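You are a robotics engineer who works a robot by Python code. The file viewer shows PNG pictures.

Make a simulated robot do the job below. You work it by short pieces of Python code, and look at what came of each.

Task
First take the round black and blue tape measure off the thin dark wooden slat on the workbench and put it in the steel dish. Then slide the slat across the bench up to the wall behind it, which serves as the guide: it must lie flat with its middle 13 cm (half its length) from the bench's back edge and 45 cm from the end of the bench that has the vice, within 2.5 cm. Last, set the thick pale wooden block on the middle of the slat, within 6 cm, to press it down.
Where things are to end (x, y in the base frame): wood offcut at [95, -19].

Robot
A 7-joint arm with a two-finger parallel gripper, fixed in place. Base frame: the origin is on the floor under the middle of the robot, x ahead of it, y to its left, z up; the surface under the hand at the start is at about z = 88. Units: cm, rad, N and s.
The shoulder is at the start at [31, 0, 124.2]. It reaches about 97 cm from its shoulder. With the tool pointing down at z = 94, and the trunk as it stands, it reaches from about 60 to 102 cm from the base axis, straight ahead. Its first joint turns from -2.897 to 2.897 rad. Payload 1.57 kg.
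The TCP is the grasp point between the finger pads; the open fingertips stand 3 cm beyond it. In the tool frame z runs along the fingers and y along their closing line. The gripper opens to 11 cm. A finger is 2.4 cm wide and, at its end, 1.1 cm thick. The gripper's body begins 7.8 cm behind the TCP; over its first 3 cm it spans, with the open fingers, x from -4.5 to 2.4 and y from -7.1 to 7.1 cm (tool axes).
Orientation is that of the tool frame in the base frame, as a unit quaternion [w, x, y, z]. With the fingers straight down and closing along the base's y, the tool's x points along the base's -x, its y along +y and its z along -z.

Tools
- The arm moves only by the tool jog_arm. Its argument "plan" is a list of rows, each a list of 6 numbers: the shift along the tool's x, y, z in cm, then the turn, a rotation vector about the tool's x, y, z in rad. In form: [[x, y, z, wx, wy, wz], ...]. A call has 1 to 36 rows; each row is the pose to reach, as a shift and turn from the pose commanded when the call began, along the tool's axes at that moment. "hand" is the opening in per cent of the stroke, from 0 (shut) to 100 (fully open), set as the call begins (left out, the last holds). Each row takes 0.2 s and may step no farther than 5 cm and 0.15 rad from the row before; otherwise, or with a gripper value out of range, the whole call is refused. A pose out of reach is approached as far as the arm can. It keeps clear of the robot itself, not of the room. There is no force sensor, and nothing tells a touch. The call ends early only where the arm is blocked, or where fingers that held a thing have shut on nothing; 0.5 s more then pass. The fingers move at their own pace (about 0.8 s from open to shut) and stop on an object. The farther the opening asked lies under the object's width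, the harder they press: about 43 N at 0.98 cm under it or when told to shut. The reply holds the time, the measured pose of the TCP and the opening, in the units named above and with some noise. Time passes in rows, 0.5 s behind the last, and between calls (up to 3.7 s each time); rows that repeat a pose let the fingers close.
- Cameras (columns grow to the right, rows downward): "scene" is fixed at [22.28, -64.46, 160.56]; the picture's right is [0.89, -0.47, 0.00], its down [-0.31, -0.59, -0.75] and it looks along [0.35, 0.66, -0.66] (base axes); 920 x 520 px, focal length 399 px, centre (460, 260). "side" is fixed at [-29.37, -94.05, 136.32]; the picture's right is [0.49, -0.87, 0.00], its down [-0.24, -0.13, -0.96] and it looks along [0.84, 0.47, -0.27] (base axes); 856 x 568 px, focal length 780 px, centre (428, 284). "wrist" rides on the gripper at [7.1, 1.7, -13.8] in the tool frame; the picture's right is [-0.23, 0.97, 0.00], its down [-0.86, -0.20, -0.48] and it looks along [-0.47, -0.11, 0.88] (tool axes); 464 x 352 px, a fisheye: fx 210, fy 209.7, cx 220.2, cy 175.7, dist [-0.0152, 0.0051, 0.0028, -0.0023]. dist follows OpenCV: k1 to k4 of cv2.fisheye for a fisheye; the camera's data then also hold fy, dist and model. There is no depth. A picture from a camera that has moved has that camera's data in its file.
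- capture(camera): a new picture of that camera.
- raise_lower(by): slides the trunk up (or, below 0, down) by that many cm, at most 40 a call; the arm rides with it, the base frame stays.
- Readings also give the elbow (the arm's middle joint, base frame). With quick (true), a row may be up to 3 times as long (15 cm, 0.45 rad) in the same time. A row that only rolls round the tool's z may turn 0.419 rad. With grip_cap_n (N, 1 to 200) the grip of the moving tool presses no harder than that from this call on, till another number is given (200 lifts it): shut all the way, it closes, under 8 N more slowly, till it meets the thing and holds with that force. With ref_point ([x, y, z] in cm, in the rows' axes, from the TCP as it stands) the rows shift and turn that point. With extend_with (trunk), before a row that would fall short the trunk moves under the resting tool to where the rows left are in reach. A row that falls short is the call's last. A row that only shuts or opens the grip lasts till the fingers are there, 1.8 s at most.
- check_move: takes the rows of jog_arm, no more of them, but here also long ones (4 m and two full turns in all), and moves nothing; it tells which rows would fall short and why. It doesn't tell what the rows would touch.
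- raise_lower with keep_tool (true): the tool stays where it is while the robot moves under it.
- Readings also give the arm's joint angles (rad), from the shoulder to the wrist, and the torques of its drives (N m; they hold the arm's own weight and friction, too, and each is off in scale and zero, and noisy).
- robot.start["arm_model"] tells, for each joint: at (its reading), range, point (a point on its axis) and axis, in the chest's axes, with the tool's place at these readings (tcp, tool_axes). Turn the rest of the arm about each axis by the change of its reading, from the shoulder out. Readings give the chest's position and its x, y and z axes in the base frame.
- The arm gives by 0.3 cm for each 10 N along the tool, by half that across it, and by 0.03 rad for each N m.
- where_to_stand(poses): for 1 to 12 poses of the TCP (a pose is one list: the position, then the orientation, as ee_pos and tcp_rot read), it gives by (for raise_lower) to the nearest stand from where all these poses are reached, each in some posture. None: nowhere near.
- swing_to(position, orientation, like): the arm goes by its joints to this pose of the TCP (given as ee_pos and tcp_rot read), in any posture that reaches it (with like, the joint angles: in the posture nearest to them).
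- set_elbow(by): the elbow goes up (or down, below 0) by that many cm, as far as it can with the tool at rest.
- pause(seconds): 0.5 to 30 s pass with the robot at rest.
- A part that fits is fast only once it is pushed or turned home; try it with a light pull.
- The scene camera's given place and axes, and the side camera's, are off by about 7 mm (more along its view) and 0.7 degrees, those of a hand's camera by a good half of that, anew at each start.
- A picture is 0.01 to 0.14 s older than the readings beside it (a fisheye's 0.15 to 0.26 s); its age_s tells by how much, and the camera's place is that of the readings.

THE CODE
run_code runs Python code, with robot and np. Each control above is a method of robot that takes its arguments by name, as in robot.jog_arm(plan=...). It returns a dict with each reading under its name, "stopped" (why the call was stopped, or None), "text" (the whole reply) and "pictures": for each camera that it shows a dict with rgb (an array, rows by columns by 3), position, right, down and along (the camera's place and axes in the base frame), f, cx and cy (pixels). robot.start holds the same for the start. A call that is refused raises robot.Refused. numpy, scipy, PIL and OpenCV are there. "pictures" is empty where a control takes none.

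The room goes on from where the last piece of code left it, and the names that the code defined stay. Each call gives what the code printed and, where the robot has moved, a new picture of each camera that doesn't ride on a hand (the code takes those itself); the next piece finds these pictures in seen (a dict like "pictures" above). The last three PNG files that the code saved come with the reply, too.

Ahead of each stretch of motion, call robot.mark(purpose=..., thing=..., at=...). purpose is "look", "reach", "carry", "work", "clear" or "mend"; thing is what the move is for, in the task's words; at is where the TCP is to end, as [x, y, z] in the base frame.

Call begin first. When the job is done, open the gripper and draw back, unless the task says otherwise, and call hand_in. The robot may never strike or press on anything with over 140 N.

Request:
begin()

```text
The code runs in /workdir/runs/start0.
clock: 0.0
ee_pos: [63.62, -27.64, 114.33]
tcp_rot: [0.0, 0.001, 1.0, 0.0]
finger_gap: 11.0
joint angles: [-0.148, 1.518, 1.108, 2.009, -1.728, -2.011, -1.881]
joint torques: [-0.97, 16.84, -6.27, 0.41, 0.29, -0.35, 0.28]
elbow: [69.21, 2.36, 123.96]
trunk travel left (down, up): [-41.7, 19.3]
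chest position: [31.13, -0.04, 124.01]
chest axes: [[1.0, 0.0, -0.0007], [0.0, 1.0, 0.0001], [0.0007, -0.0001, 1.0]]
at 0 s; pictures: scene, side
```

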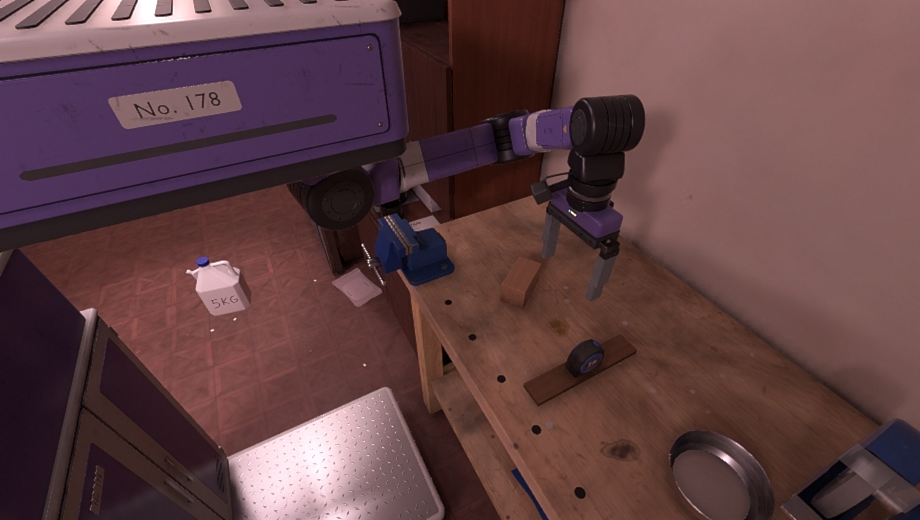

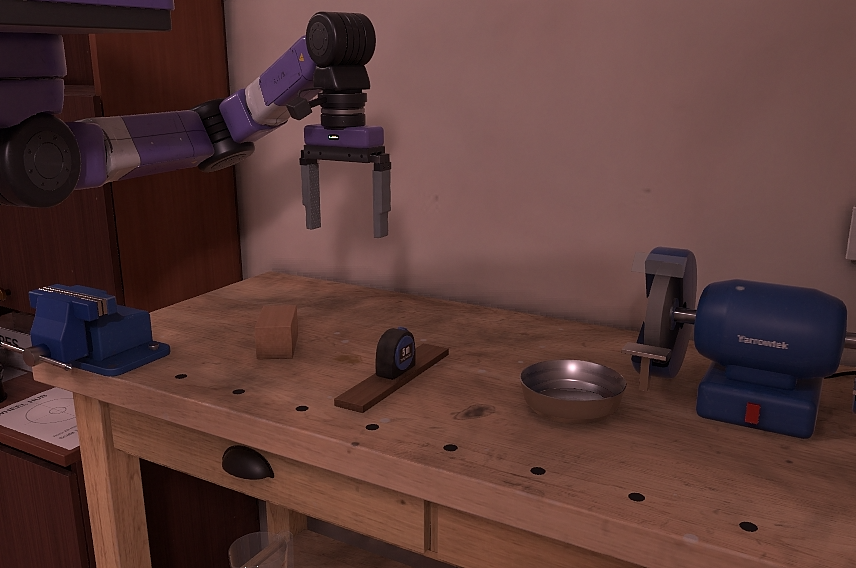

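```python
import cv2, json
from PIL import Image
S=robot.start
print(S.keys())
for k,v in S.items():
    if k not in('pictures',): print(k,v)
for c,p in S['pictures'].items():
    print(c,{k:v for k,v in p.items() if k!='rgb'})
w=robot.capture(camera='wrist')
W0=w['pictures']['wrist']
print({k:v for k,v in W0.items() if k!='rgb'})
def crop(p,box,s,name,gain=1.0):
    im=p['rgb'] if isinstance(p,dict) else p
    x0,y0,x1,y1=box
    a=np.clip(np.asarray(im)[y0:y1,x0:x1].astype(float)*gain,0,255).astype(np.uint8)
    a=cv2.resize(a,None,fx=s,fy=s,interpolation=cv2.INTER_CUBIC)
    Image.fromarray(a).save(name)
crop(W0,(0,0,464,352),2,'w.png',1.3)
crop(S['pictures']['scene'],(480,230,680,430),5,'a.png',1.5)
crop(S['pictures']['side'],(230,260,470,430),5,'b.png',1.5)
```

```text
dict_keys(['stopped', 'text', 'clock', 'ee_pos', 'tcp_rot', 'finger_gap', 'joint angles', 'joint torques', 'elbow', 'trunk travel left (down, up)', 'chest position', 'chest axes', 'pictures', 'arm_model'])
stopped None
text clock: 0.0
ee_pos: [63.62, -27.64, 114.33]
tcp_rot: [0.0, 0.001, 1.0, 0.0]
finger_gap: 11.0
joint angles: [-0.148, 1.518, 1.108, 2.009, -1.728, -2.011, -1.881]
joint torques: [-0.97, 16.84, -6.27, 0.41, 0.29, -0.35, 0.28]
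elbow: [69.21, 2.36, 123.96]
trunk travel left (down, up): [-41.7, 19.3]
chest position: [31.13, -0.04, 124.01]
chest axes: [[1.0, 0.0, -0.0007], [0.0, 1.0, 0.0001], [0.0007, -0.0001, 1.0]]
clock 0.0
ee_pos [63.62, -27.64, 114.33]
tcp_rot [0.0, 0.001, 1.0, 0.0]
finger_gap 11.0
joint angles [-0.148, 1.518, 1.108, 2.009, -1.728, -2.011, -1.881]
joint torques [-0.97, 16.84, -6.27, 0.41, 0.29, -0.35, 0.28]
elbow [69.21, 2.36, 123.96]
trunk travel left (down, up) [-41.7, 19.3]
chest position [31.13, -0.04, 124.01]
chest axes [[1.0, 0.0, -0.0007], [0.0, 1.0, 0.0001], [0.0007, -0.0001, 1.0]]
arm_model {'at': [-0.1487, 1.51774, 1.10898, 2.00818, -1.72735, -2.00975, -1.88094], 'range': [[-2.86234, 2.86234], [-1.46608, 2.16421], [-2.56563, 2.56563], [0.03491, 2.56563], [-2.86234, 2.86234], [-2.00713, 2.00713], [-3.00197, 3.00197]], 'point': [[-0.09, 0.01, 10.1], [-0.08, 0.01, 0.1], [11.22, 1.71, -0.5], [38.2, 2.31, -0.21], [38.84, -7.93, 4.94], [32.46, -27.76, 14.72], [32.46, -27.76, 7.72]], 'axis': [[0.0007, -0.0001, -1.0], [0.1482, -0.989, 0.0002], [0.9876, 0.148, -0.0523], [0.0197, -0.4477, -0.8939], [-0.2773, -0.8615, 0.4254], [-0.9519, 0.3064, -0.0001], [0.0, -0.0004, -1.0]], 'slides': [False, False, False, False, False, False, False], 'tcp': [32.46, -27.77, -9.58], 'tool_axes': [[-1.0, 0.0013, 0.0], [0.0013, 1.0, -0.0004], [0.0, -0.0004, -1.0]]}
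scene {'position': array([ 22.28, -64.46, 160.56]), 'right': array([ 0.8852, -0.4651,  0.    ]), 'down': array([-0.308 , -0.5861, -0.7494]), 'along': array([ 0.3486,  0.6634, -0.6621]), 'f': 399.2, 'cx': 460.0, 'cy': 260.0, 'age_s': 0.032}
wrist {'position': array([ 56.53, -26.05, 128.13]), 'right': array([2.309e-01, 9.730e-01, 6.000e-04]), 'down': array([ 0.8552, -0.2032,  0.4769]), 'along': array([ 0.4641, -0.1096, -0.879 ]), 'f': 210.0, 'cx': 220.2, 'cy': 175.7, 'fy': 209.7, 'dist': array([-0.0152,  0.0051,  0.0028, -0.0023]), 'model': 'fisheye', 'age_s': 0.232}
side {'position': array([-29.37, -94.05, 136.32]), 'right': array([ 0.493, -0.87 ,  0.   ]), 'down': array([-0.2378, -0.1347, -0.9619]), 'along': array([ 0.8369,  0.4742, -0.2733]), 'f': 780.3, 'cx': 428.0, 'cy': 284.0, 'age_s': 0.03}
{'position': array([ 56.53, -26.05, 128.13]), 'right': array([2.309e-01, 9.730e-01, 6.000e-04]), 'down': array([ 0.8552, -0.2032,  0.4769]), 'along': array([ 0.4641, -0.1096, -0.879 ]), 'f': 210.0, 'cx': 220.2, 'cy': 175.7, 'fy': 209.7, 'dist': array([-0.0152,  0.0051,  0.0028, -0.0023]), 'model': 'fisheye', 'age_s': 0.232}
at 0 s; pictures: w.png, a.png, b.png
```

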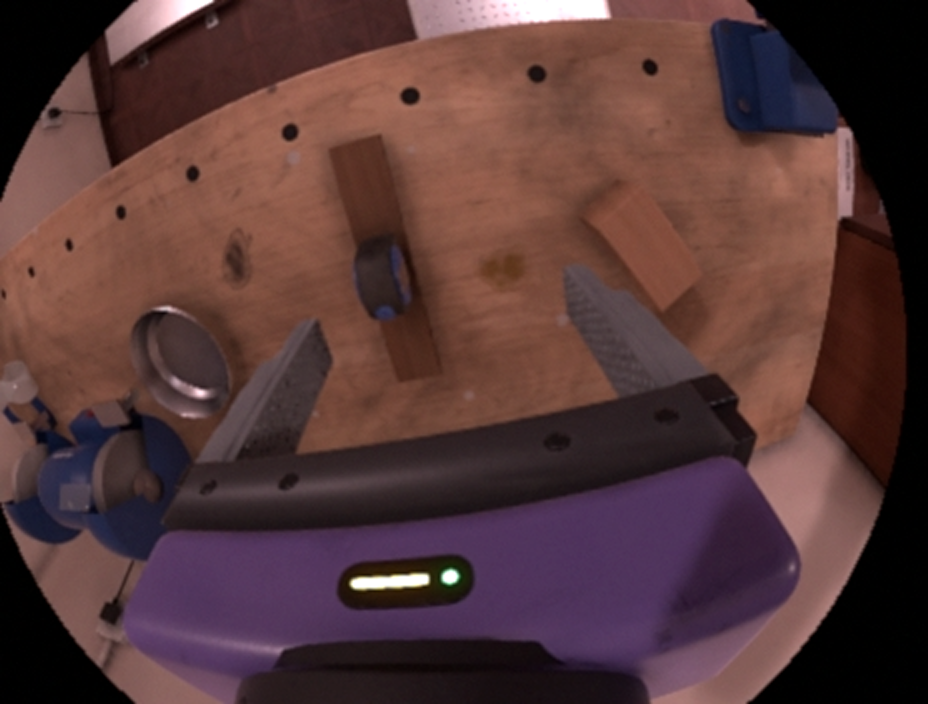

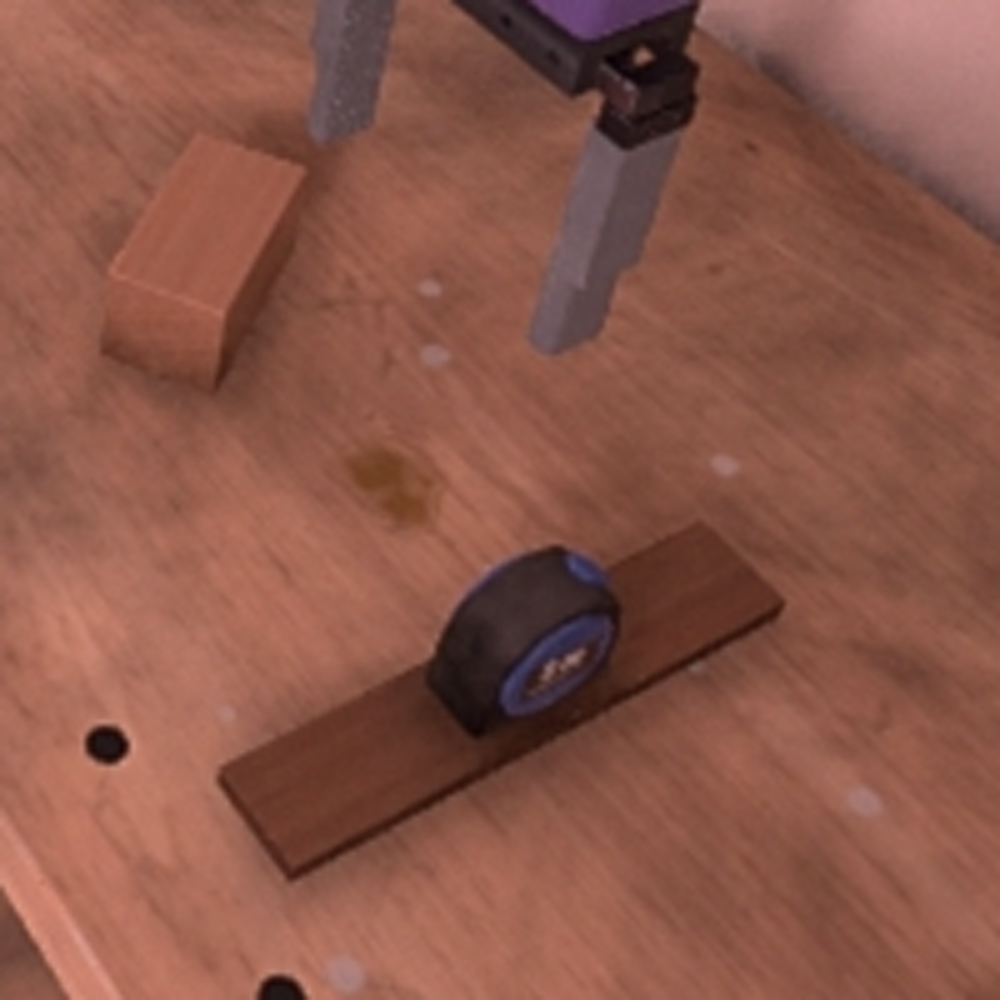

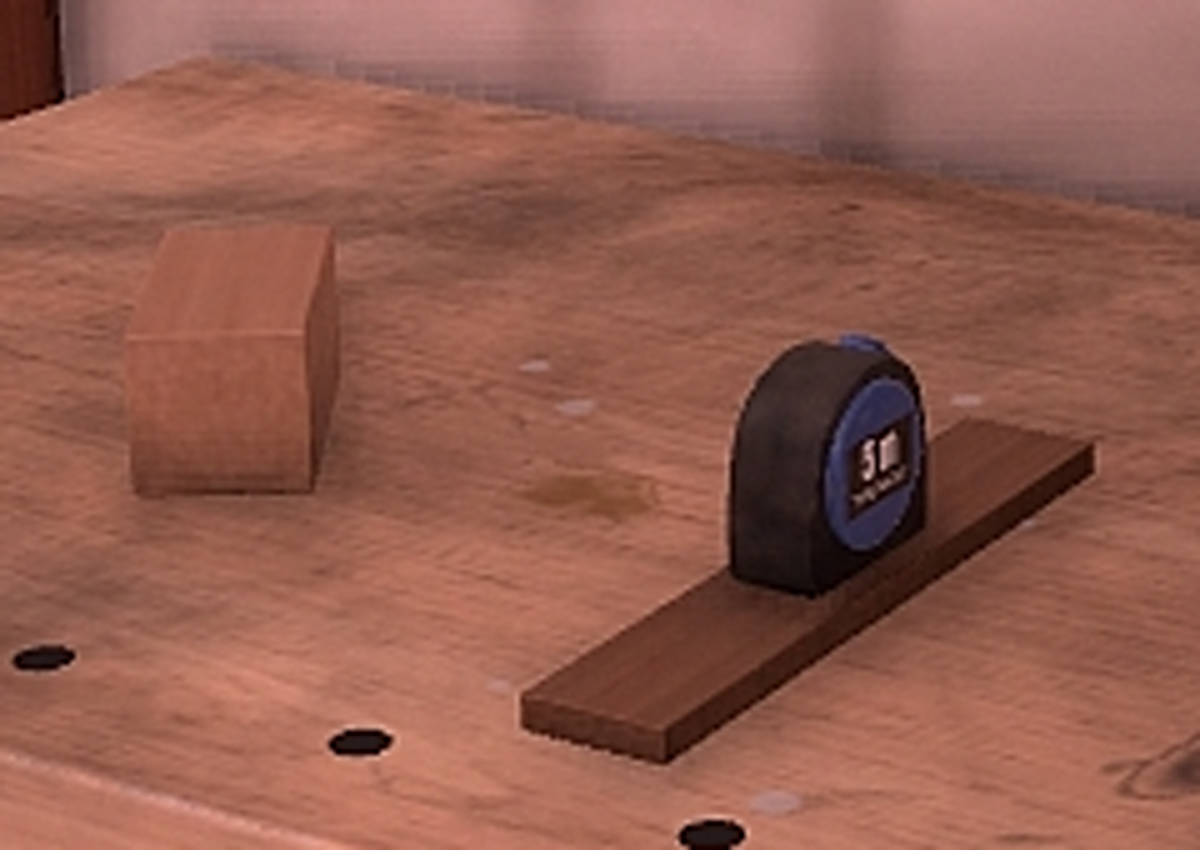

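```python
from scipy.spatial.transform import Rotation as Rot
from scipy.optimize import least_squares
def axes(p): return np.array([p['right'],p['down'],p['along']])
def proj(p,X):
    X=np.atleast_2d(np.array(X,float)); c=(X-p['position'])@axes(p).T
    if p.get('model')=='fisheye':
        r=np.hypot(c[:,0],c[:,1]); th=np.arctan2(r,c[:,2]); k=p['dist']
        td=th*(1+k[0]*th**2+k[1]*th**4+k[2]*th**6+k[3]*th**8)
        return np.c_[p['cx']+p['f']*td*c[:,0]/r, p['cy']+p['fy']*td*c[:,1]/r]
    return np.c_[p['cx']+p['f']*c[:,0]/c[:,2], p['cy']+p['f']*c[:,1]/c[:,2]]
def ray(p,uv):
    u,v=uv
    if p.get('model')=='fisheye':
        x=(u-p['cx'])/p['f']; y=(v-p['cy'])/p['fy']; td=np.hypot(x,y); k=p['dist']; th=td
        for i in range(20): th=td/(1+k[0]*th**2+k[1]*th**4+k[2]*th**6+k[3]*th**8)
        c=np.array([np.sin(th)*x/td,np.sin(th)*y/td,np.cos(th)])
    else: c=np.array([(u-p['cx'])/p['f'],(v-p['cy'])/p['f'],1])
    d=c@axes(p); return d/np.linalg.norm(d)
def onz(p,uv,z):
    d=ray(p,uv); return p['position']+d*(z-p['position'][2])/d[2]
def tri(obs):
    A=np.zeros((3,3));b=np.zeros(3)
    for p,uv in obs:
        d=ray(p,uv);M=np.eye(3)-np.outer(d,d);A+=M;b+=M@p['position']
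    X=np.linalg.solve(A,b)
    return X,[np.round(proj(p,X)[0]-uv,1) for p,uv in obs]
np.set_printoptions(precision=2,suppress=True)
SC=S['pictures']['scene'];SD=S['pictures']['side']
def dark(p,uv,r=8):
    g=p['rgb'].astype(float).sum(2);u,v=[int(round(a)) for a in uv]
    a=g[v-r:v+r+1,u-r:u+r+1];t=(a.min()+np.median(a))/2
    w=np.clip((t-a)/(t-a.min())+0.5,0,1)*(a<t+ (t-a.min())/2); yy,xx=np.mgrid[v-r:v+r+1,u-r:u+r+1]
    return np.array([(w*xx).sum()/w.sum(),(w*yy).sum()/w.sum()])
hs=[(448,302),(472,337),(501,379),(536,429),(580,493)]
hd=[(181,376),(238,392),(302,408),(372,427),(450,448),(538,471),(636,497),(748,526)]
hw=[(325,33.5),(268,37),(205,48),(145,66),(96,87),(60,106),(34.5,122),(15.5,136)]
hs=[dark(SC,h) for h in hs];hd=[dark(SD,h,12) for h in hd];hw=[dark(W0,h,6) for h in hw]
for i in range(8):
    print(i,onz(SD,hd[i],88),onz(W0,hw[i],88),onz(SC,hs[i],88) if i<5 else None)
    o=[(SD,hd[i]),(W0,hw[i])]+([(SC,hs[i])] if i<5 else [])
    print('   ',tri(o))
crop(W0,(140,50,370,210),5,'w.png',1.3)
crop(SC,(640,400,920,520),4,'a.png',1.5)
crop(SD,(500,230,720,440),5,'b.png',1.5)
```

```text
0 [52.17 -2.31 88.  ] [51.49 -3.83 88.  ] [50.62 -4.13 88.  ]
    (array([51.06, -3.87, 88.27]), [array([1.7, 2.7]), array([-0. , -2.2]), array([ 1.1, -2.1])])
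1 [ 52.19 -14.54  88.  ] [ 51.39 -15.77  88.  ] [ 50.72 -16.13  88.  ]
    (array([ 51.06, -15.88,  88.33]), [array([1.4, 2.4]), array([-0.6, -1.8]), array([ 0.8, -2.3])])
2 [ 52.17 -26.75  88.  ] [ 51.25 -27.68  88.  ] [ 50.81 -28.21  88.  ]
    (array([ 51.06, -27.85,  88.31]), [array([1.1, 2.5]), array([-1.3, -0.9]), array([ 0.2, -2.8])])
3 [ 52.19 -38.95  88.  ] [ 51.13 -39.56  88.  ] [ 50.89 -40.28  88.  ]
    (array([ 51.06, -39.82,  88.27]), [array([0.7, 2.9]), array([-1.8,  0.1]), array([-0.6, -3.3])])
4 [ 52.15 -51.17  88.  ] [ 51.01 -51.44  88.  ] [ 50.99 -52.38  88.  ]
    (array([ 51.05, -51.84,  88.21]), [array([0.6, 3.3]), array([-1.9,  1. ]), array([-1.6, -3.8])])
5 [ 52.18 -63.33  88.  ] [ 50.93 -63.22  88.  ] None
    (array([ 51.15, -63.39,  88.28]), [array([-2.6,  1.7]), array([-0.9,  1.4])])
6 [ 52.18 -75.51  88.  ] [ 50.75 -74.97  88.  ] None
    (array([ 51.  , -75.42,  88.21]), [array([-3.5,  2.9]), array([-1. ,  1.6])])
7 [ 52.19 -87.67  88.  ] [ 50.58 -86.74  88.  ] None
    (array([ 50.83, -87.43,  88.19]), [array([-4. ,  4.1]), array([-1.1,  1.7])])
at 0 s; pictures: w.png, a.png, b.png
```

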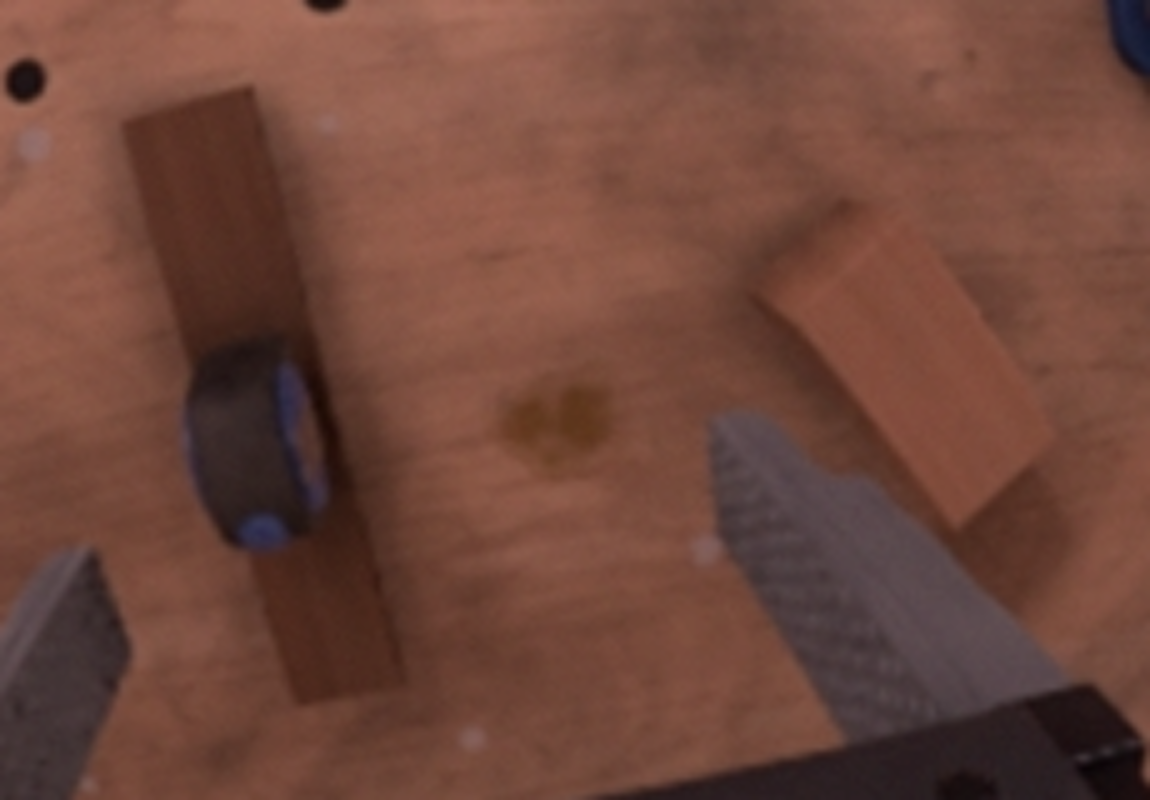

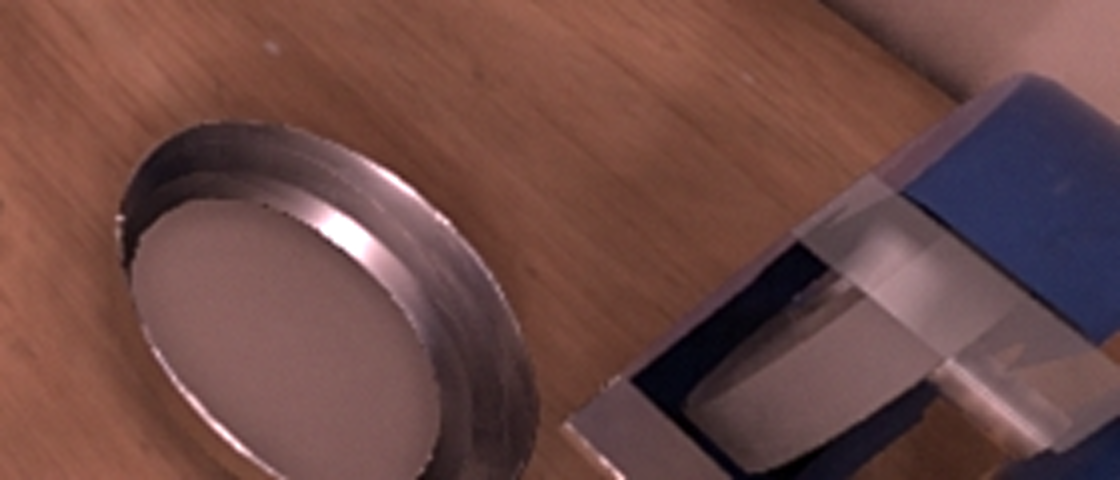

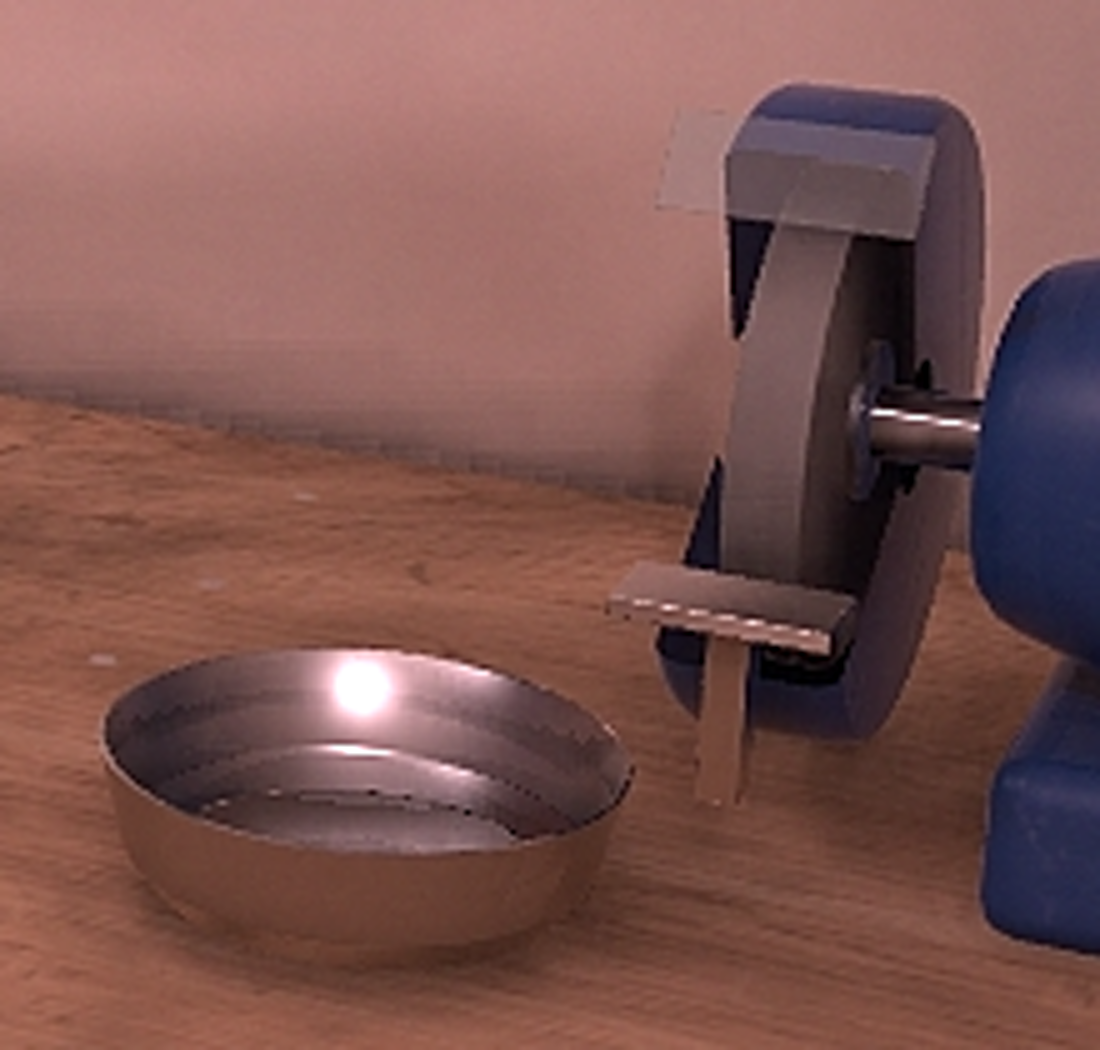

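```python
crop(SD,(280,130,420,250),8,'b.png',1.5)
crop(SC,(380,170,600,320),5,'a.png',1.5)
crop(W0,(330,0,464,260),4,'w.png',1.3)
for s in(1,-1):
    X=np.array(S['ee_pos'])+[0,s*6.05,-3]
    print(proj(SC,X),(proj(SC,X)-[480,230]+.5)*5,(proj(SD,X)-[280,130]+.5)*8,(proj(W0,X)-[140,50]+.5)*5)
```

```text
[[548.13 254.89]] [[343.13 126.95]] [[286.04 825.02]] [[743.91 468.36]]
[[591.94 296.27]] [[562.21 333.86]] [[820.48 894.02]] [[ 90.89 609.71]]
at 0 s; pictures: b.png, a.png, w.png
```

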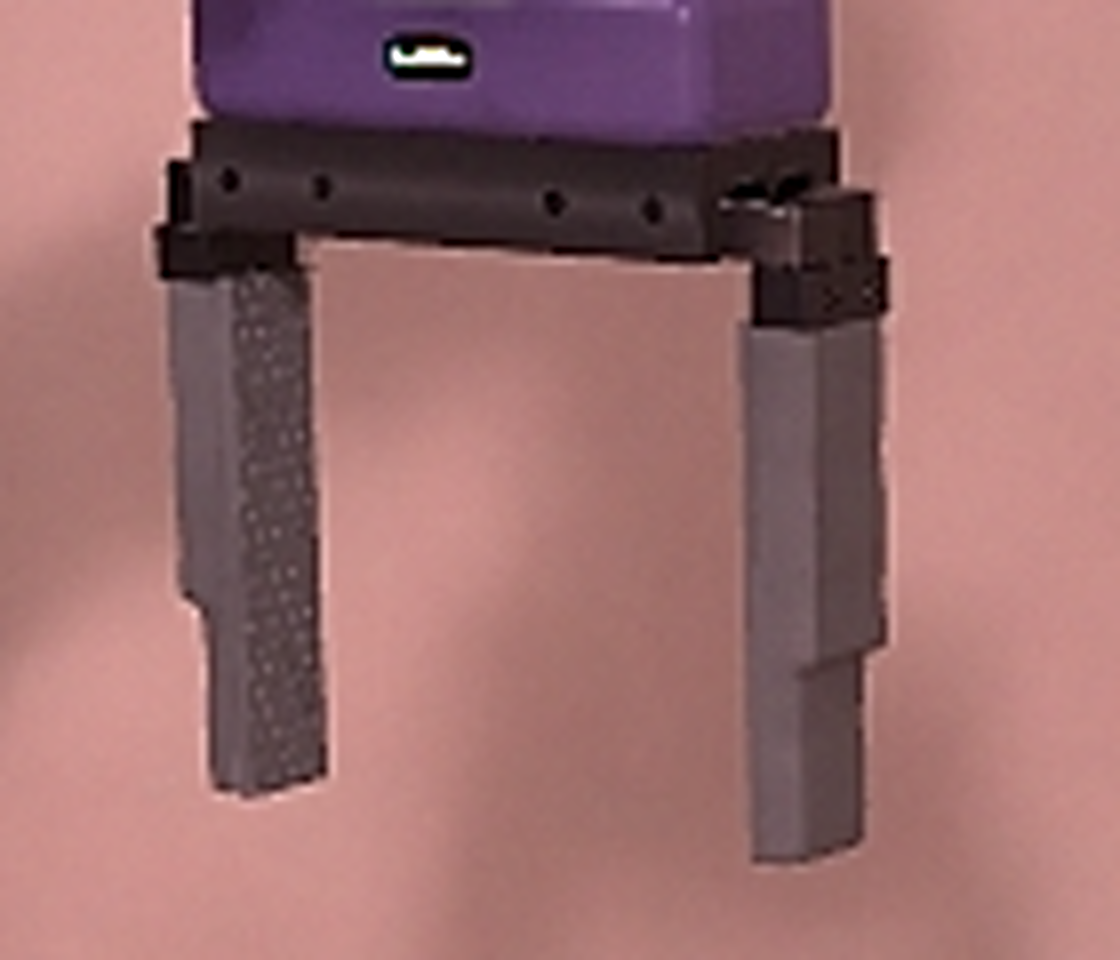

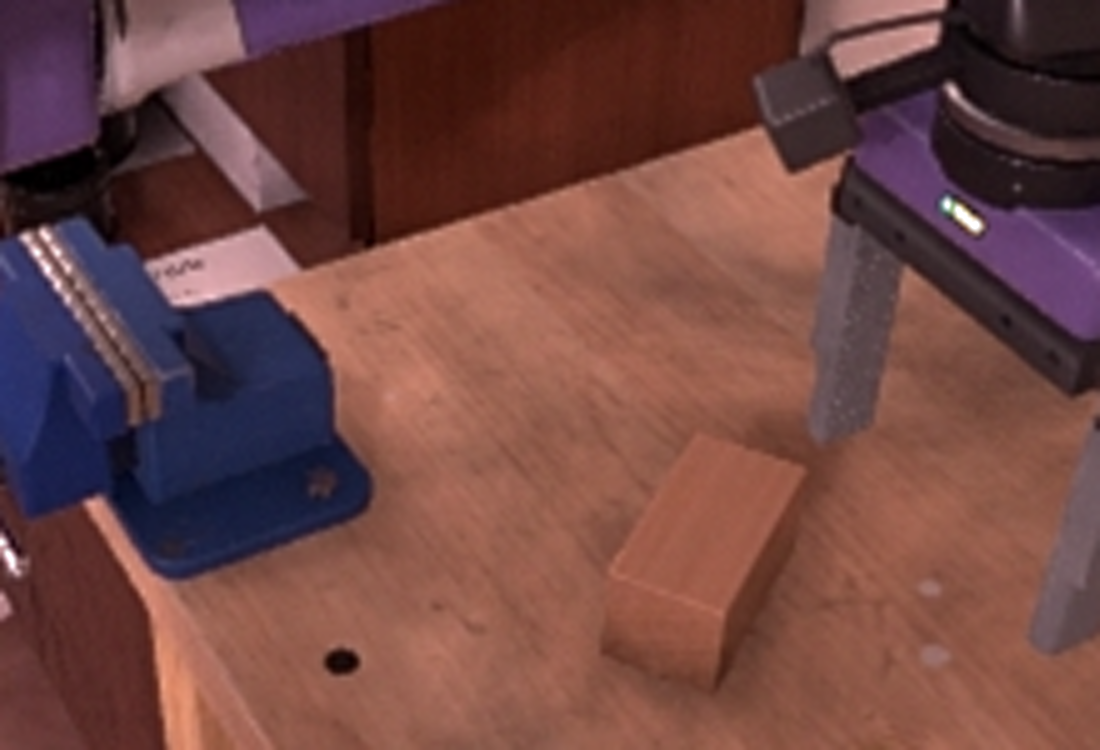

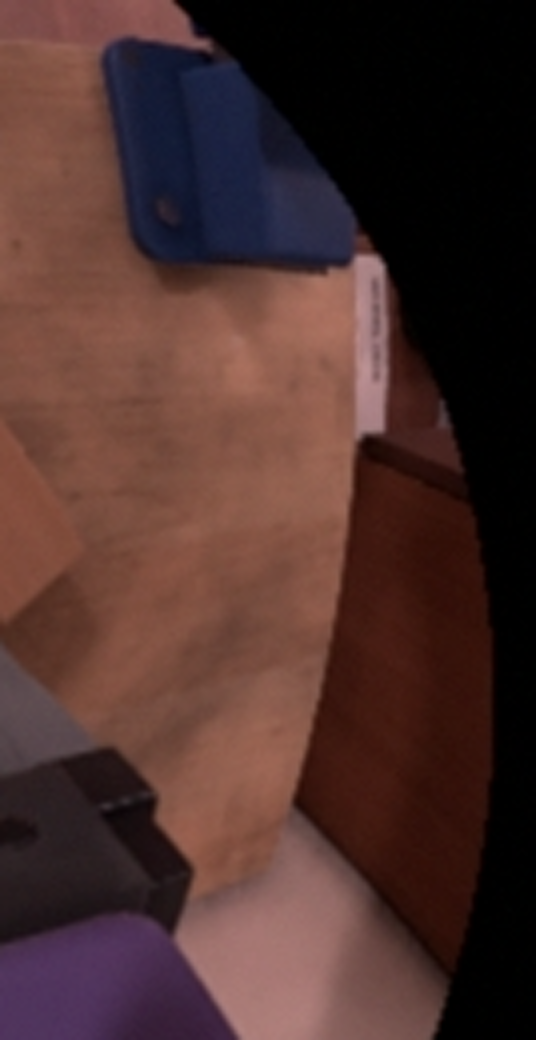

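```python
def cv_(o,s): return lambda u,v: np.array([o[0]+u/s-.5,o[1]+v/s-.5])
a=cv_((480,230),5);b=cv_((230,260),5);c=cv_((140,50),5);b2=cv_((280,130),8);c2=cv_((330,0),4)
# views: name -> (camera kind, picture)
views={'sc':('scene',SC),'sd':('side',SD),'w0':('wrist',W0)}
pts={
'A':dict(sc=a(219,772),sd=b(521,695),w0=c(252,86)),
'B':dict(sc=a(289,870),sd=b(666,731),w0=c(121,123)),
'C':dict(sc=a(784,598),sd=b(1095,442),w0=c(299,706)),
'D':dict(sc=a(702,519),sd=b(970,419),w0=c(404,684)),
'tB':dict(sc=a(291,881),sd=b(666,763)),
'bNL':dict(sc=a(108,272),sd=b(127,338)),
'bNR':dict(sc=a(225,313),sd=b(306,332),w0=c(797,320)),
'bFR':dict(sc=a(306,168),sd=b(332,227),w0=c(958,530)),
'bFL':dict(sc=a(197,134),sd=b(168,230),w0=c(1058,436)),
'tbNR':dict(sc=a(215,391),sd=b(313,491),w0=c(755,292)),
'tbNL':dict(sc=a(101,350),sd=b(135,495),w0=c(850,198)),
't1':dict(sc=a(434,355),sd=b(574,407),w0=c(706,549)),
't2':dict(sc=a(724,464),sd=b(966,400),w0=c(472,738)),
't3':dict(sc=a(345,973),sd=b(775,802),w0=c(33,145)),
't4':dict(sc=a(226,714),sd=b(500,686),w0=c(329,124)),
'tcorner':dict(sd=b(205,56),w0=c2(277,868)),
}
for i in range(8):
    pts['th%d'%i]=dict(sd=hd[i],w0=hw[i]); 
    if i<5: pts['th%d'%i]['sc']=hs[i]
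E=np.array(S['ee_pos'])
known=[('sd',E+[-1.2,5.5,-3],b2(250,798)),('sd',E+[1.2,5.5,-3],b2(328,775)),('sd',E+[-1.2,-5.5,-3],b2(751,859)),('sd',E+[0,-6.6,-3],b2(834,852)),
('sc',E+[0,6.05,-3],a(341,128)),('sc',E+[0,-6.05,-3],a(565,338)),
('w0',E+[-1.2,5.5,-3],c(710,417)),('w0',E+[1.2,5.5,-3],c(718,530)),('w0',E+[-1.2,-5.5,-3],c(93,545)),('w0',E+[1.2,-5.5,-3],c(132,655))]
kinds=['scene','side','wrist']
def adj(p,d):
    q=dict(p);M=axes(p);q['position']=p['position']+d[:3]@M
    M2=Rot.from_rotvec(d[3:]).as_matrix().T@M
    q['right'],q['down'],q['along']=M2;return q
def bundle():
    names=list(pts)
    X0=np.array([tri([(views[k][1],uv) for k,uv in pts[n].items()])[0] for n in names])
    def res(x):
        D={k:x[6*i:6*i+6] for i,k in enumerate(kinds)};z=x[18];X=x[19:].reshape(-1,3)
        V={k:adj(p,D[kd]) for k,(kd,p) in views.items()}
        r=[]
        for k in kinds:
            s=.55 if k=='wrist' else 1
            r+=list(D[k]/(s*np.array([.5,.5,.8,.009,.009,.009])))
        for n,P in zip(names,X):
            for k,uv in pts[n].items(): r+=list((proj(V[k],P)[0]-uv)/(.3 if n[:2]=='th' else .6))
            if n[0]=='t': r.append((P[2]-z)/.03)
        for k,P,uv in known: r+=list((proj(V[k],P)[0]-uv)/1.0)
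        return np.array(r)
    o=least_squares(res,np.r_[np.zeros(18),88,X0.ravel()],loss='soft_l1')
    x=o.x;D={k:x[6*i:6*i+6] for i,k in enumerate(kinds)}
    print('cost',o.cost,len(o.fun),'z',x[18],'sd z',np.sqrt(np.linalg.inv(o.jac.T@o.jac)[18,18]));
    for k in kinds: print(k,D[k][:3],np.degrees(D[k][3:]))
    return D,x[18],dict(zip(names,x[19:].reshape(-1,3)))
DD,ZT,P=bundle()
for n in P: print(n,P[n])
sc=adj(SC,DD['scene']);sd=adj(SD,DD['side']);w0=adj(W0,DD['wrist'])
a3=cv_((640,400),4);b3=cv_((500,230),5);a2=cv_((380,170),5)
print('back edge',[onz(sc,u,ZT) for u in(a(705,30),a(995,237),a3(822,2),a3(955,100))],[onz(sd,u,ZT) for u in(b(600,120),b(1190,218),b3(5,395),b3(690,510))])
print('end',[onz(sc,u,ZT) for u in(a2(305,268),a2(760,125))],onz(sd,b(5,122),ZT))
```

```text
cost 16.374013451109953 186 z 88.00656359054273 sd z 0.1993837184715683
scene [ 0.2  -0.2   1.12] [-0.    0.16  0.63]
side [-0.12  0.3   0.78] [-0.26  0.13  0.21]
wrist [ 0.07  0.05 -0.19] [ 0.09 -0.05 -0.51]
A [ 54.09 -31.29  89.02]
B [ 54.01 -36.28  89.08]
C [ 79.81 -36.24  89.15]
D [ 79.79 -31.45  89.12]
tB [ 54.16 -36.2   88.01]
bNL [62.56 -9.48 93.6 ]
bNR [ 65.81 -14.27  93.62]
bFR [75.11 -7.99 93.68]
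bFL [71.84 -3.26 93.75]
tbNR [ 65.94 -14.09  88.  ]
tbNL [62.61 -9.33 88.01]
t1 [ 76.65 -17.29  88.01]
t2 [ 83.93 -29.04  88.01]
t3 [ 53.67 -40.16  88.01]
t4 [ 56.21 -28.94  88.  ]
tcorner [107.31  25.75  88.01]
th0 [51.16 -3.88 88.01]
th1 [ 51.15 -15.85  88.01]
th2 [ 51.1  -27.82  88.01]
th3 [ 51.06 -39.79  88.01]
th4 [ 51.02 -51.78  88.  ]
th5 [ 51.   -63.71  88.  ]
th6 [ 50.93 -75.67  88.01]
th7 [ 50.87 -87.59  88.01]
back edge [array([107.18,  -4.67,  88.01]), array([107.48, -24.64,  88.01]), array([107.07, -63.55,  88.01]), array([107.03, -69.08,  88.01])] [array([107.24,   3.03,  88.01]), array([106.94, -26.29,  88.01]), array([106.92, -33.63,  88.01]), array([106.5 , -61.04,  88.01])]
end [array([63.87, 26.04, 88.01]), array([97.6 , 25.89, 88.01])] [94.28 25.96 88.01]
at 0 s; pictures: none, as the robot has not moved
```

```python
rim_sd=[b3(*u) for u in[(102,738),(150,686),(250,656),(360,648),(470,663),(570,700),(634,772),(590,822),(500,847),(390,853),(280,843),(170,806)]]
rim_sc=[a3(*u) for u in[(116,230),(135,170),(220,121),(320,138),(400,184),(480,262),(527,350),(539,410),(527,465),(150,338),(200,410),(270,470)]]
def r(x):
    return [np.hypot(*(onz(p,u,x[2])[:2]-x[:2]))-x[3] for p,U in((sd,rim_sd),(sc,rim_sc)) for u in U]
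o=least_squares(r,[70,-60,92,7]);print('dish',o.x,np.abs(o.fun).max());dish=o.x
fl=[a3(*u) for u in[(135,250),(200,200),(280,210),(360,260),(420,340),(440,410),(425,470)]]
for z in(88.1,88.3,88.6,89): print(z,np.array([np.hypot(*(onz(sc,u,z)[:2]-dish[:2])) for u in fl]))
print('rest',tri([(sd,b3(608,600)),(sc,a3(565,425))]))
print('shield',tri([(sd,b3(657,206)),(sc,a3(795,232))]),tri([(sd,b3(678,110)),(sc,a3(872,175))]))
print('tape near right bottom',tri([(sd,b(812,597)),(sc,a(477,738))]),'near left',tri([(sd,b(731,573)),(sc,a(427,680))]))
print('far right bottom',onz(sd,b(926,523),89.15))
print('button',tri([(sd,b(862,341)),(sc,a(586,568)),(w0,c(260,532))]))
print('label',tri([(sd,b(877,463)),(sc,a(559,668))]))
crop(SD,(365,315,430,390),12,'b.png',2)
crop(SC,(555,330,615,390),14,'a.png',2)
```

```text
dish [ 70.52 -61.12  92.17   7.38] 0.23954724922963155
88.1 [5.78 5.85 5.95 5.97 5.88 5.86 5.83]
88.3 [5.81 5.78 5.82 5.82 5.75 5.77 5.8 ]
88.6 [5.85 5.68 5.63 5.6  5.56 5.64 5.76]
89 [5.93 5.56 5.38 5.3  5.3  5.48 5.72]
rest (array([ 70.34, -67.8 ,  97.88]), [array([ 0.6, -0.2]), array([-0.7, -0.3])])
shield (array([ 74.36, -67.32, 107.93]), [array([ 0.5, -0.2]), array([-0.8, -0.3])]) (array([ 75.92, -67.33, 110.3 ]), [array([ 0.7, -0.2]), array([-1.1, -0.4])])
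tape near right bottom (array([ 63.76, -35.2 ,  89.29]), [array([0.5, 0. ]), array([-0.4, -0.2])]) near left (array([ 63.64, -32.28,  89.53]), [array([0.1, 0. ]), array([-0.1, -0. ])])
far right bottom [ 70.83 -34.96  89.15]
button (array([ 68.84, -33.94,  95.7 ]), [array([0.3, 0. ]), array([-0.2, -0.2]), array([-0. , -0.1])])
label (array([ 66.68, -35.73,  92.73]), [array([0.2, 0. ]), array([-0.2, -0.1])])
at 0 s; pictures: b.png, a.png
```

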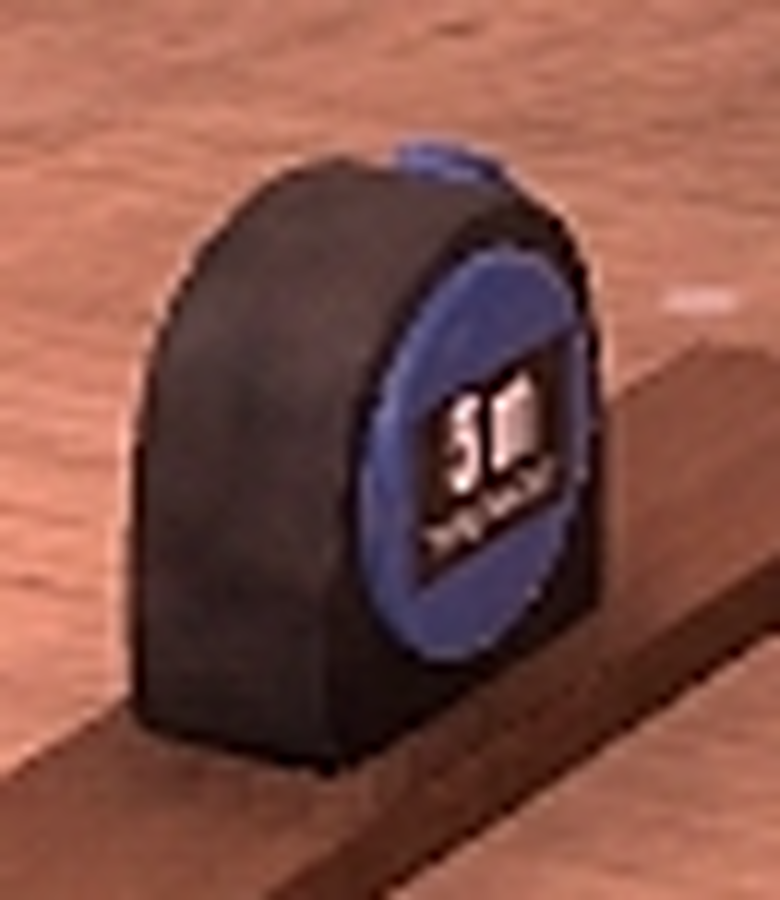

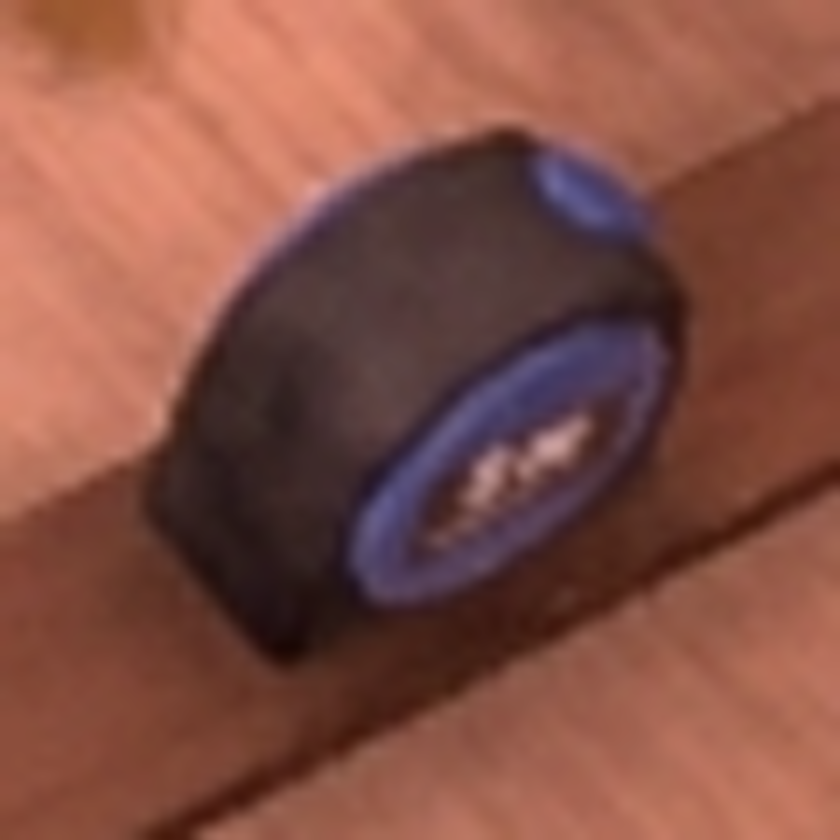

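```python
R0=Rot.from_matrix(np.diag([-1.,1,-1]))
def RY(deg): return Rot.from_euler('z',deg,degrees=True)*R0
def q2R(q): return Rot.from_quat([q[1],q[2],q[3],q[0]])
def R2q(R): q=R.as_quat(); return [q[3],q[0],q[1],q[2]]
CMD={'p':np.array(S['ee_pos']),'yaw':-0.1}
def path(wps,v=4.2,acc=1.6,blend=4,vend=0.6,wmax=7.5):
    """wps: [x,y,z,yaw]; rounded corners, eased speed (cm per row)"""
    Q=[np.r_[CMD['p'],CMD['yaw']]]+[np.array(w,float) for w in wps]
    L=lambda d:max(np.linalg.norm(d[:3]),abs(d[3])*v/wmax)
    D=[Q[0]]
    for i in range(1,len(Q)-1):
        d0=Q[i]-Q[i-1];d1=Q[i+1]-Q[i]
        p0=Q[i]-d0*min(.5,blend/L(d0));p1=Q[i]+d1*min(.5,blend/L(d1))
        D+=[(1-t)**2*p0+2*t*(1-t)*Q[i]+t*t*p1 for t in np.linspace(0,1,15)]
    D=np.array(D+[Q[-1]]);s=np.r_[0,np.cumsum([L(d) for d in np.diff(D,axis=0)])]
    g=np.linspace(0,s[-1],600);vel=np.minimum(v,np.minimum(np.sqrt(.3**2+2*acc*g),np.sqrt(.2**2+2*vend*(s[-1]-g))))
    t=np.r_[0,np.cumsum(np.diff(g)/((vel[1:]+vel[:-1])/2))];n=int(np.ceil(t[-1]))
    ss=np.interp(np.linspace(0,t[-1],n+1)[1:],t,g)
    return np.array([np.interp(ss,s,D[:,k]) for k in range(4)]).T
def rows(T):
    R=RY(CMD['yaw'])
    return [[float(x) for x in np.r_[R.inv().apply(t[:3]-CMD['p']),(R.inv()*RY(t[3])).as_rotvec()]] for t in T]
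def show(r):
    R=q2R(r['tcp_rot'])*R0.inv()
    print('t',r['clock'],'stopped',r['stopped'],'pos',r['ee_pos'],'rot',R.as_euler('xyz',degrees=True),'gap',r['finger_gap'],'\n q',r['joint angles'],'\n tau',r['joint torques'],'elbow',r['elbow'],'chest',r['chest position'])
def go(T,**k):
    r=robot.jog_arm(plan=rows(T),**k);show(r)
    if r['stopped']: print(r['text'])
    CMD['p']=np.array(T[-1][:3]);CMD['yaw']=T[-1][3]
    return r
def grip(h,**k):
    r=robot.jog_arm(plan=[[0]*6],hand=h,**k);show(r);return r
def wrist():
    return robot.capture(camera='wrist')['pictures']['wrist']
def overlay(p,box,s,name,polys,gain=1.5):
    x0,y0,x1,y1=box
    im=np.clip(p['rgb'][y0:y1,x0:x1].astype(float)*gain,0,255).astype(np.uint8)
    im=cv2.resize(im,None,fx=s,fy=s,interpolation=cv2.INTER_CUBIC)
    for Q in polys:
        Q=np.array(Q,float);Q=np.concatenate([np.linspace(Q[i],Q[(i+1)%len(Q)],8) for i in range(len(Q))])
        u=(proj(p,Q)-[x0,y0]+.5)*s
        cv2.polylines(im,[np.round(u).astype(np.int32)],True,(0,255,0),1)
    Image.fromarray(im).save(name)
def rect(c,l,w,yaw,z):
    R=Rot.from_euler('z',yaw,degrees=True)
    return [R.apply([i*l/2,j*w/2,0])+[c[0],c[1],z] for i,j in((-1,1),(-1,-1),(1,-1),(1,1))]
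pol=[rect(E[:2]+[1.05,0],6.9,13,0,E[2]+h) for h in(7.8,13)]
overlay(sd,(270,0,420,250),4,'b.png',pol);overlay(sc,(510,80,670,310),4,'a.png',pol)
T1=path([[66.9,-33.8,102,0],[66.9,-33.8,94.3,0]]);print(T1)
print(robot.check_move(plan=rows(T1))['text'])
allp=np.array([[66.9,-33.8,102,0],[66.9,-33.8,94.3,0],[66.9,-33.8,102,0],[69.8,-60.3,102,-40],[69.8,-60.3,93.4,-40],[69.8,-60.3,102,-40],[66.9,-33.8,98,0],[66.9,-33.8,91.3,0],[95,-19,91.3,0],[95,-19,100,0],[68.8,-8.7,100,34],[68.8,-8.7,92.5,34],[68.8,-8.7,98,34],[95,-19,98,0],[95,-19,93.7,0],[94,-19,104,0]])
print(robot.check_move(plan=rows(allp))['text'])
```

```text
[[ 63.85 -28.08 113.46  -0.09]
 [ 64.42 -29.14 111.34  -0.08]
 [ 65.28 -30.76 108.08  -0.05]
 [ 66.13 -32.35 104.86  -0.02]
 [ 66.67 -33.36 101.93  -0.01]
 [ 66.88 -33.75  99.36  -0.  ]
 [ 66.9  -33.8   97.29   0.  ]
 [ 66.9  -33.8   95.76   0.  ]
 [ 66.9  -33.8   94.76   0.  ]
 [ 66.9  -33.8   94.3    0.  ]]
every row is in reach
every row is in reach
at 0 s; pictures: scene, side, b.png, a.png
```

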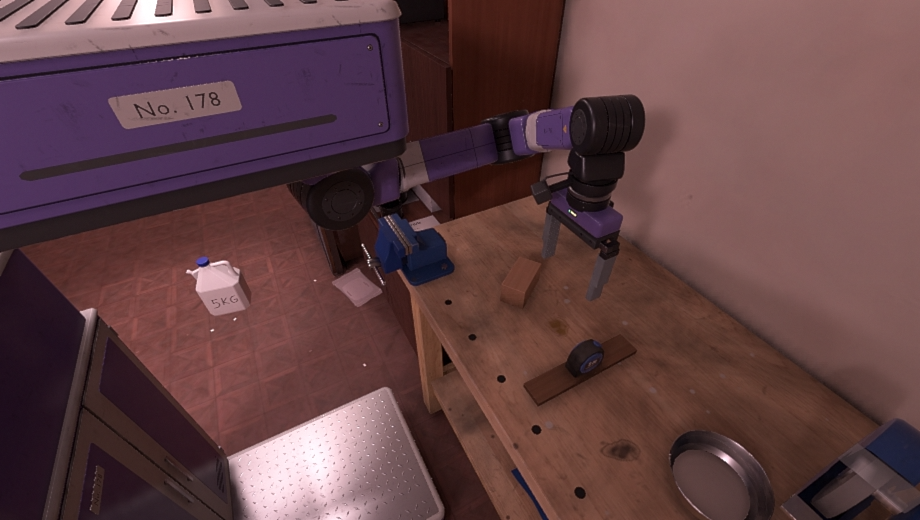

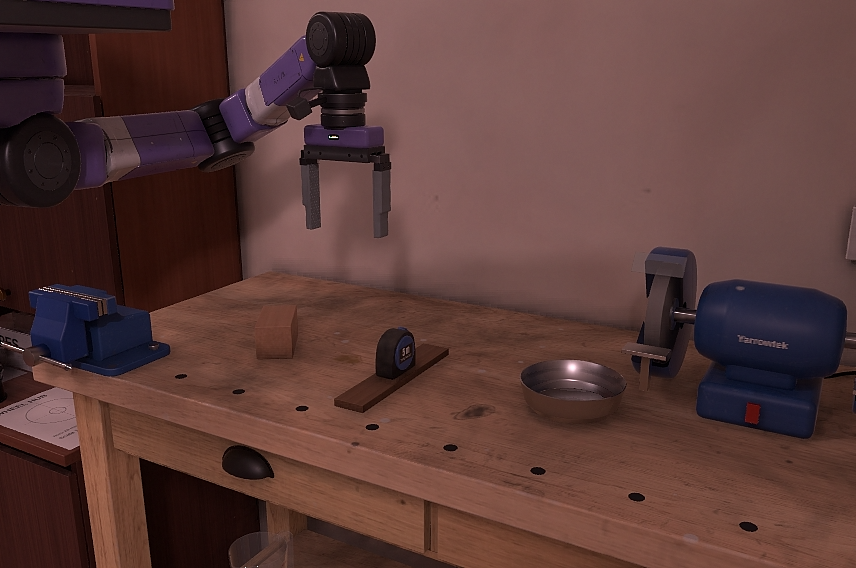

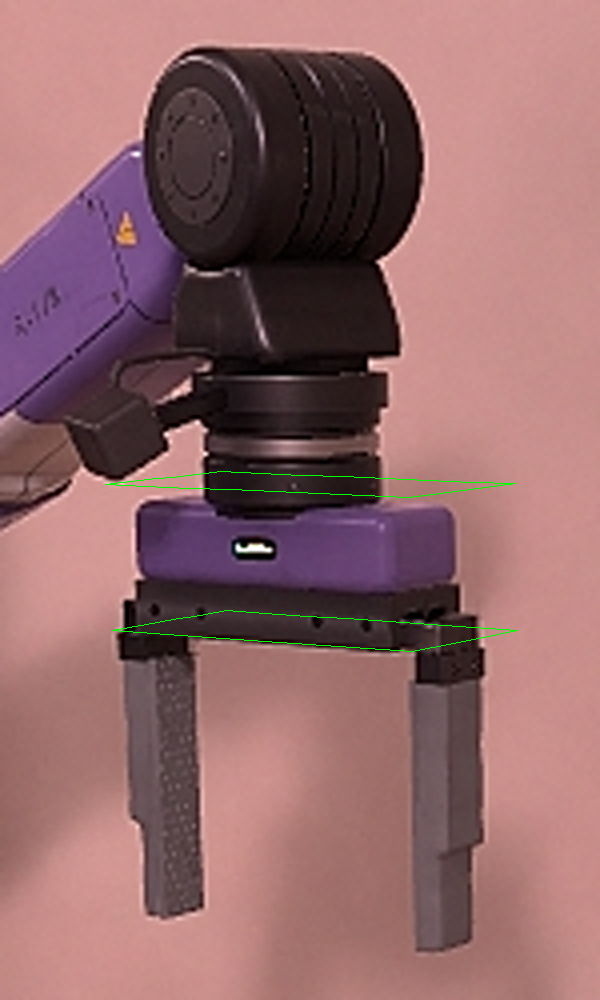

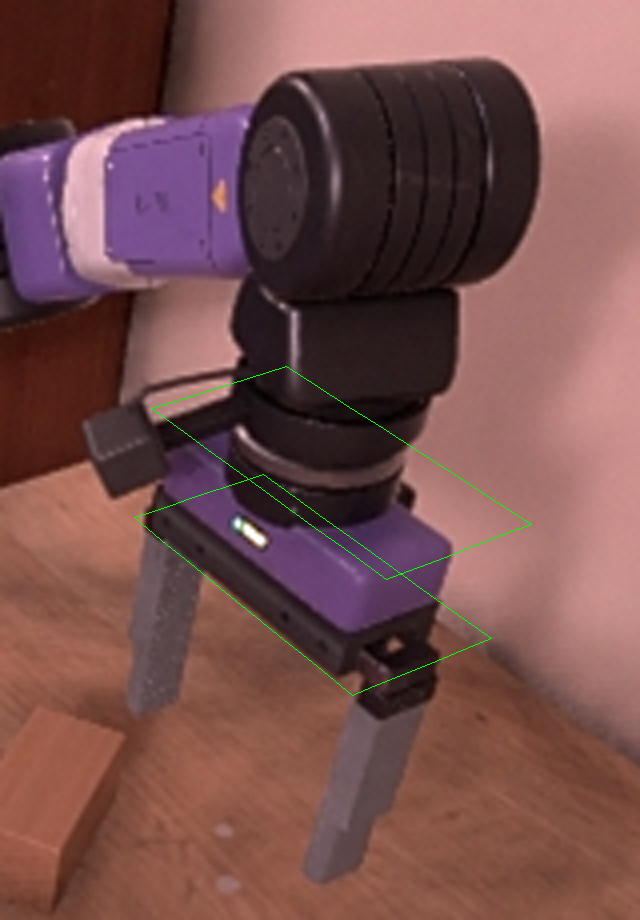

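```python
robot.mark(purpose='reach',thing='tape measure',at=[66.9,-33.8,94.3])
r=go(T1,hand=70)
W1=wrist();w1=adj(W1,DD['wrist'])
overlay(w1,(0,0,464,352),2,'w.png',[[P[k] for k in 'ABCD']],1.3)
```

```text
t 3.1 stopped None pos [66.91, -33.87, 94.54] rot [ 0.    0.   -0.11] gap 7.67 
 q [-0.101, 1.47, 1.625, 1.852, -1.461, -1.546, -1.752] 
 tau [-1.76, 18.26, -8.4, 2.74, 0.32, -0.43, 0.22] elbow [69.05, 0.38, 120.11] chest [31.1, -0.01, 124.12]
at 3 s; pictures: scene, side, w.png
```

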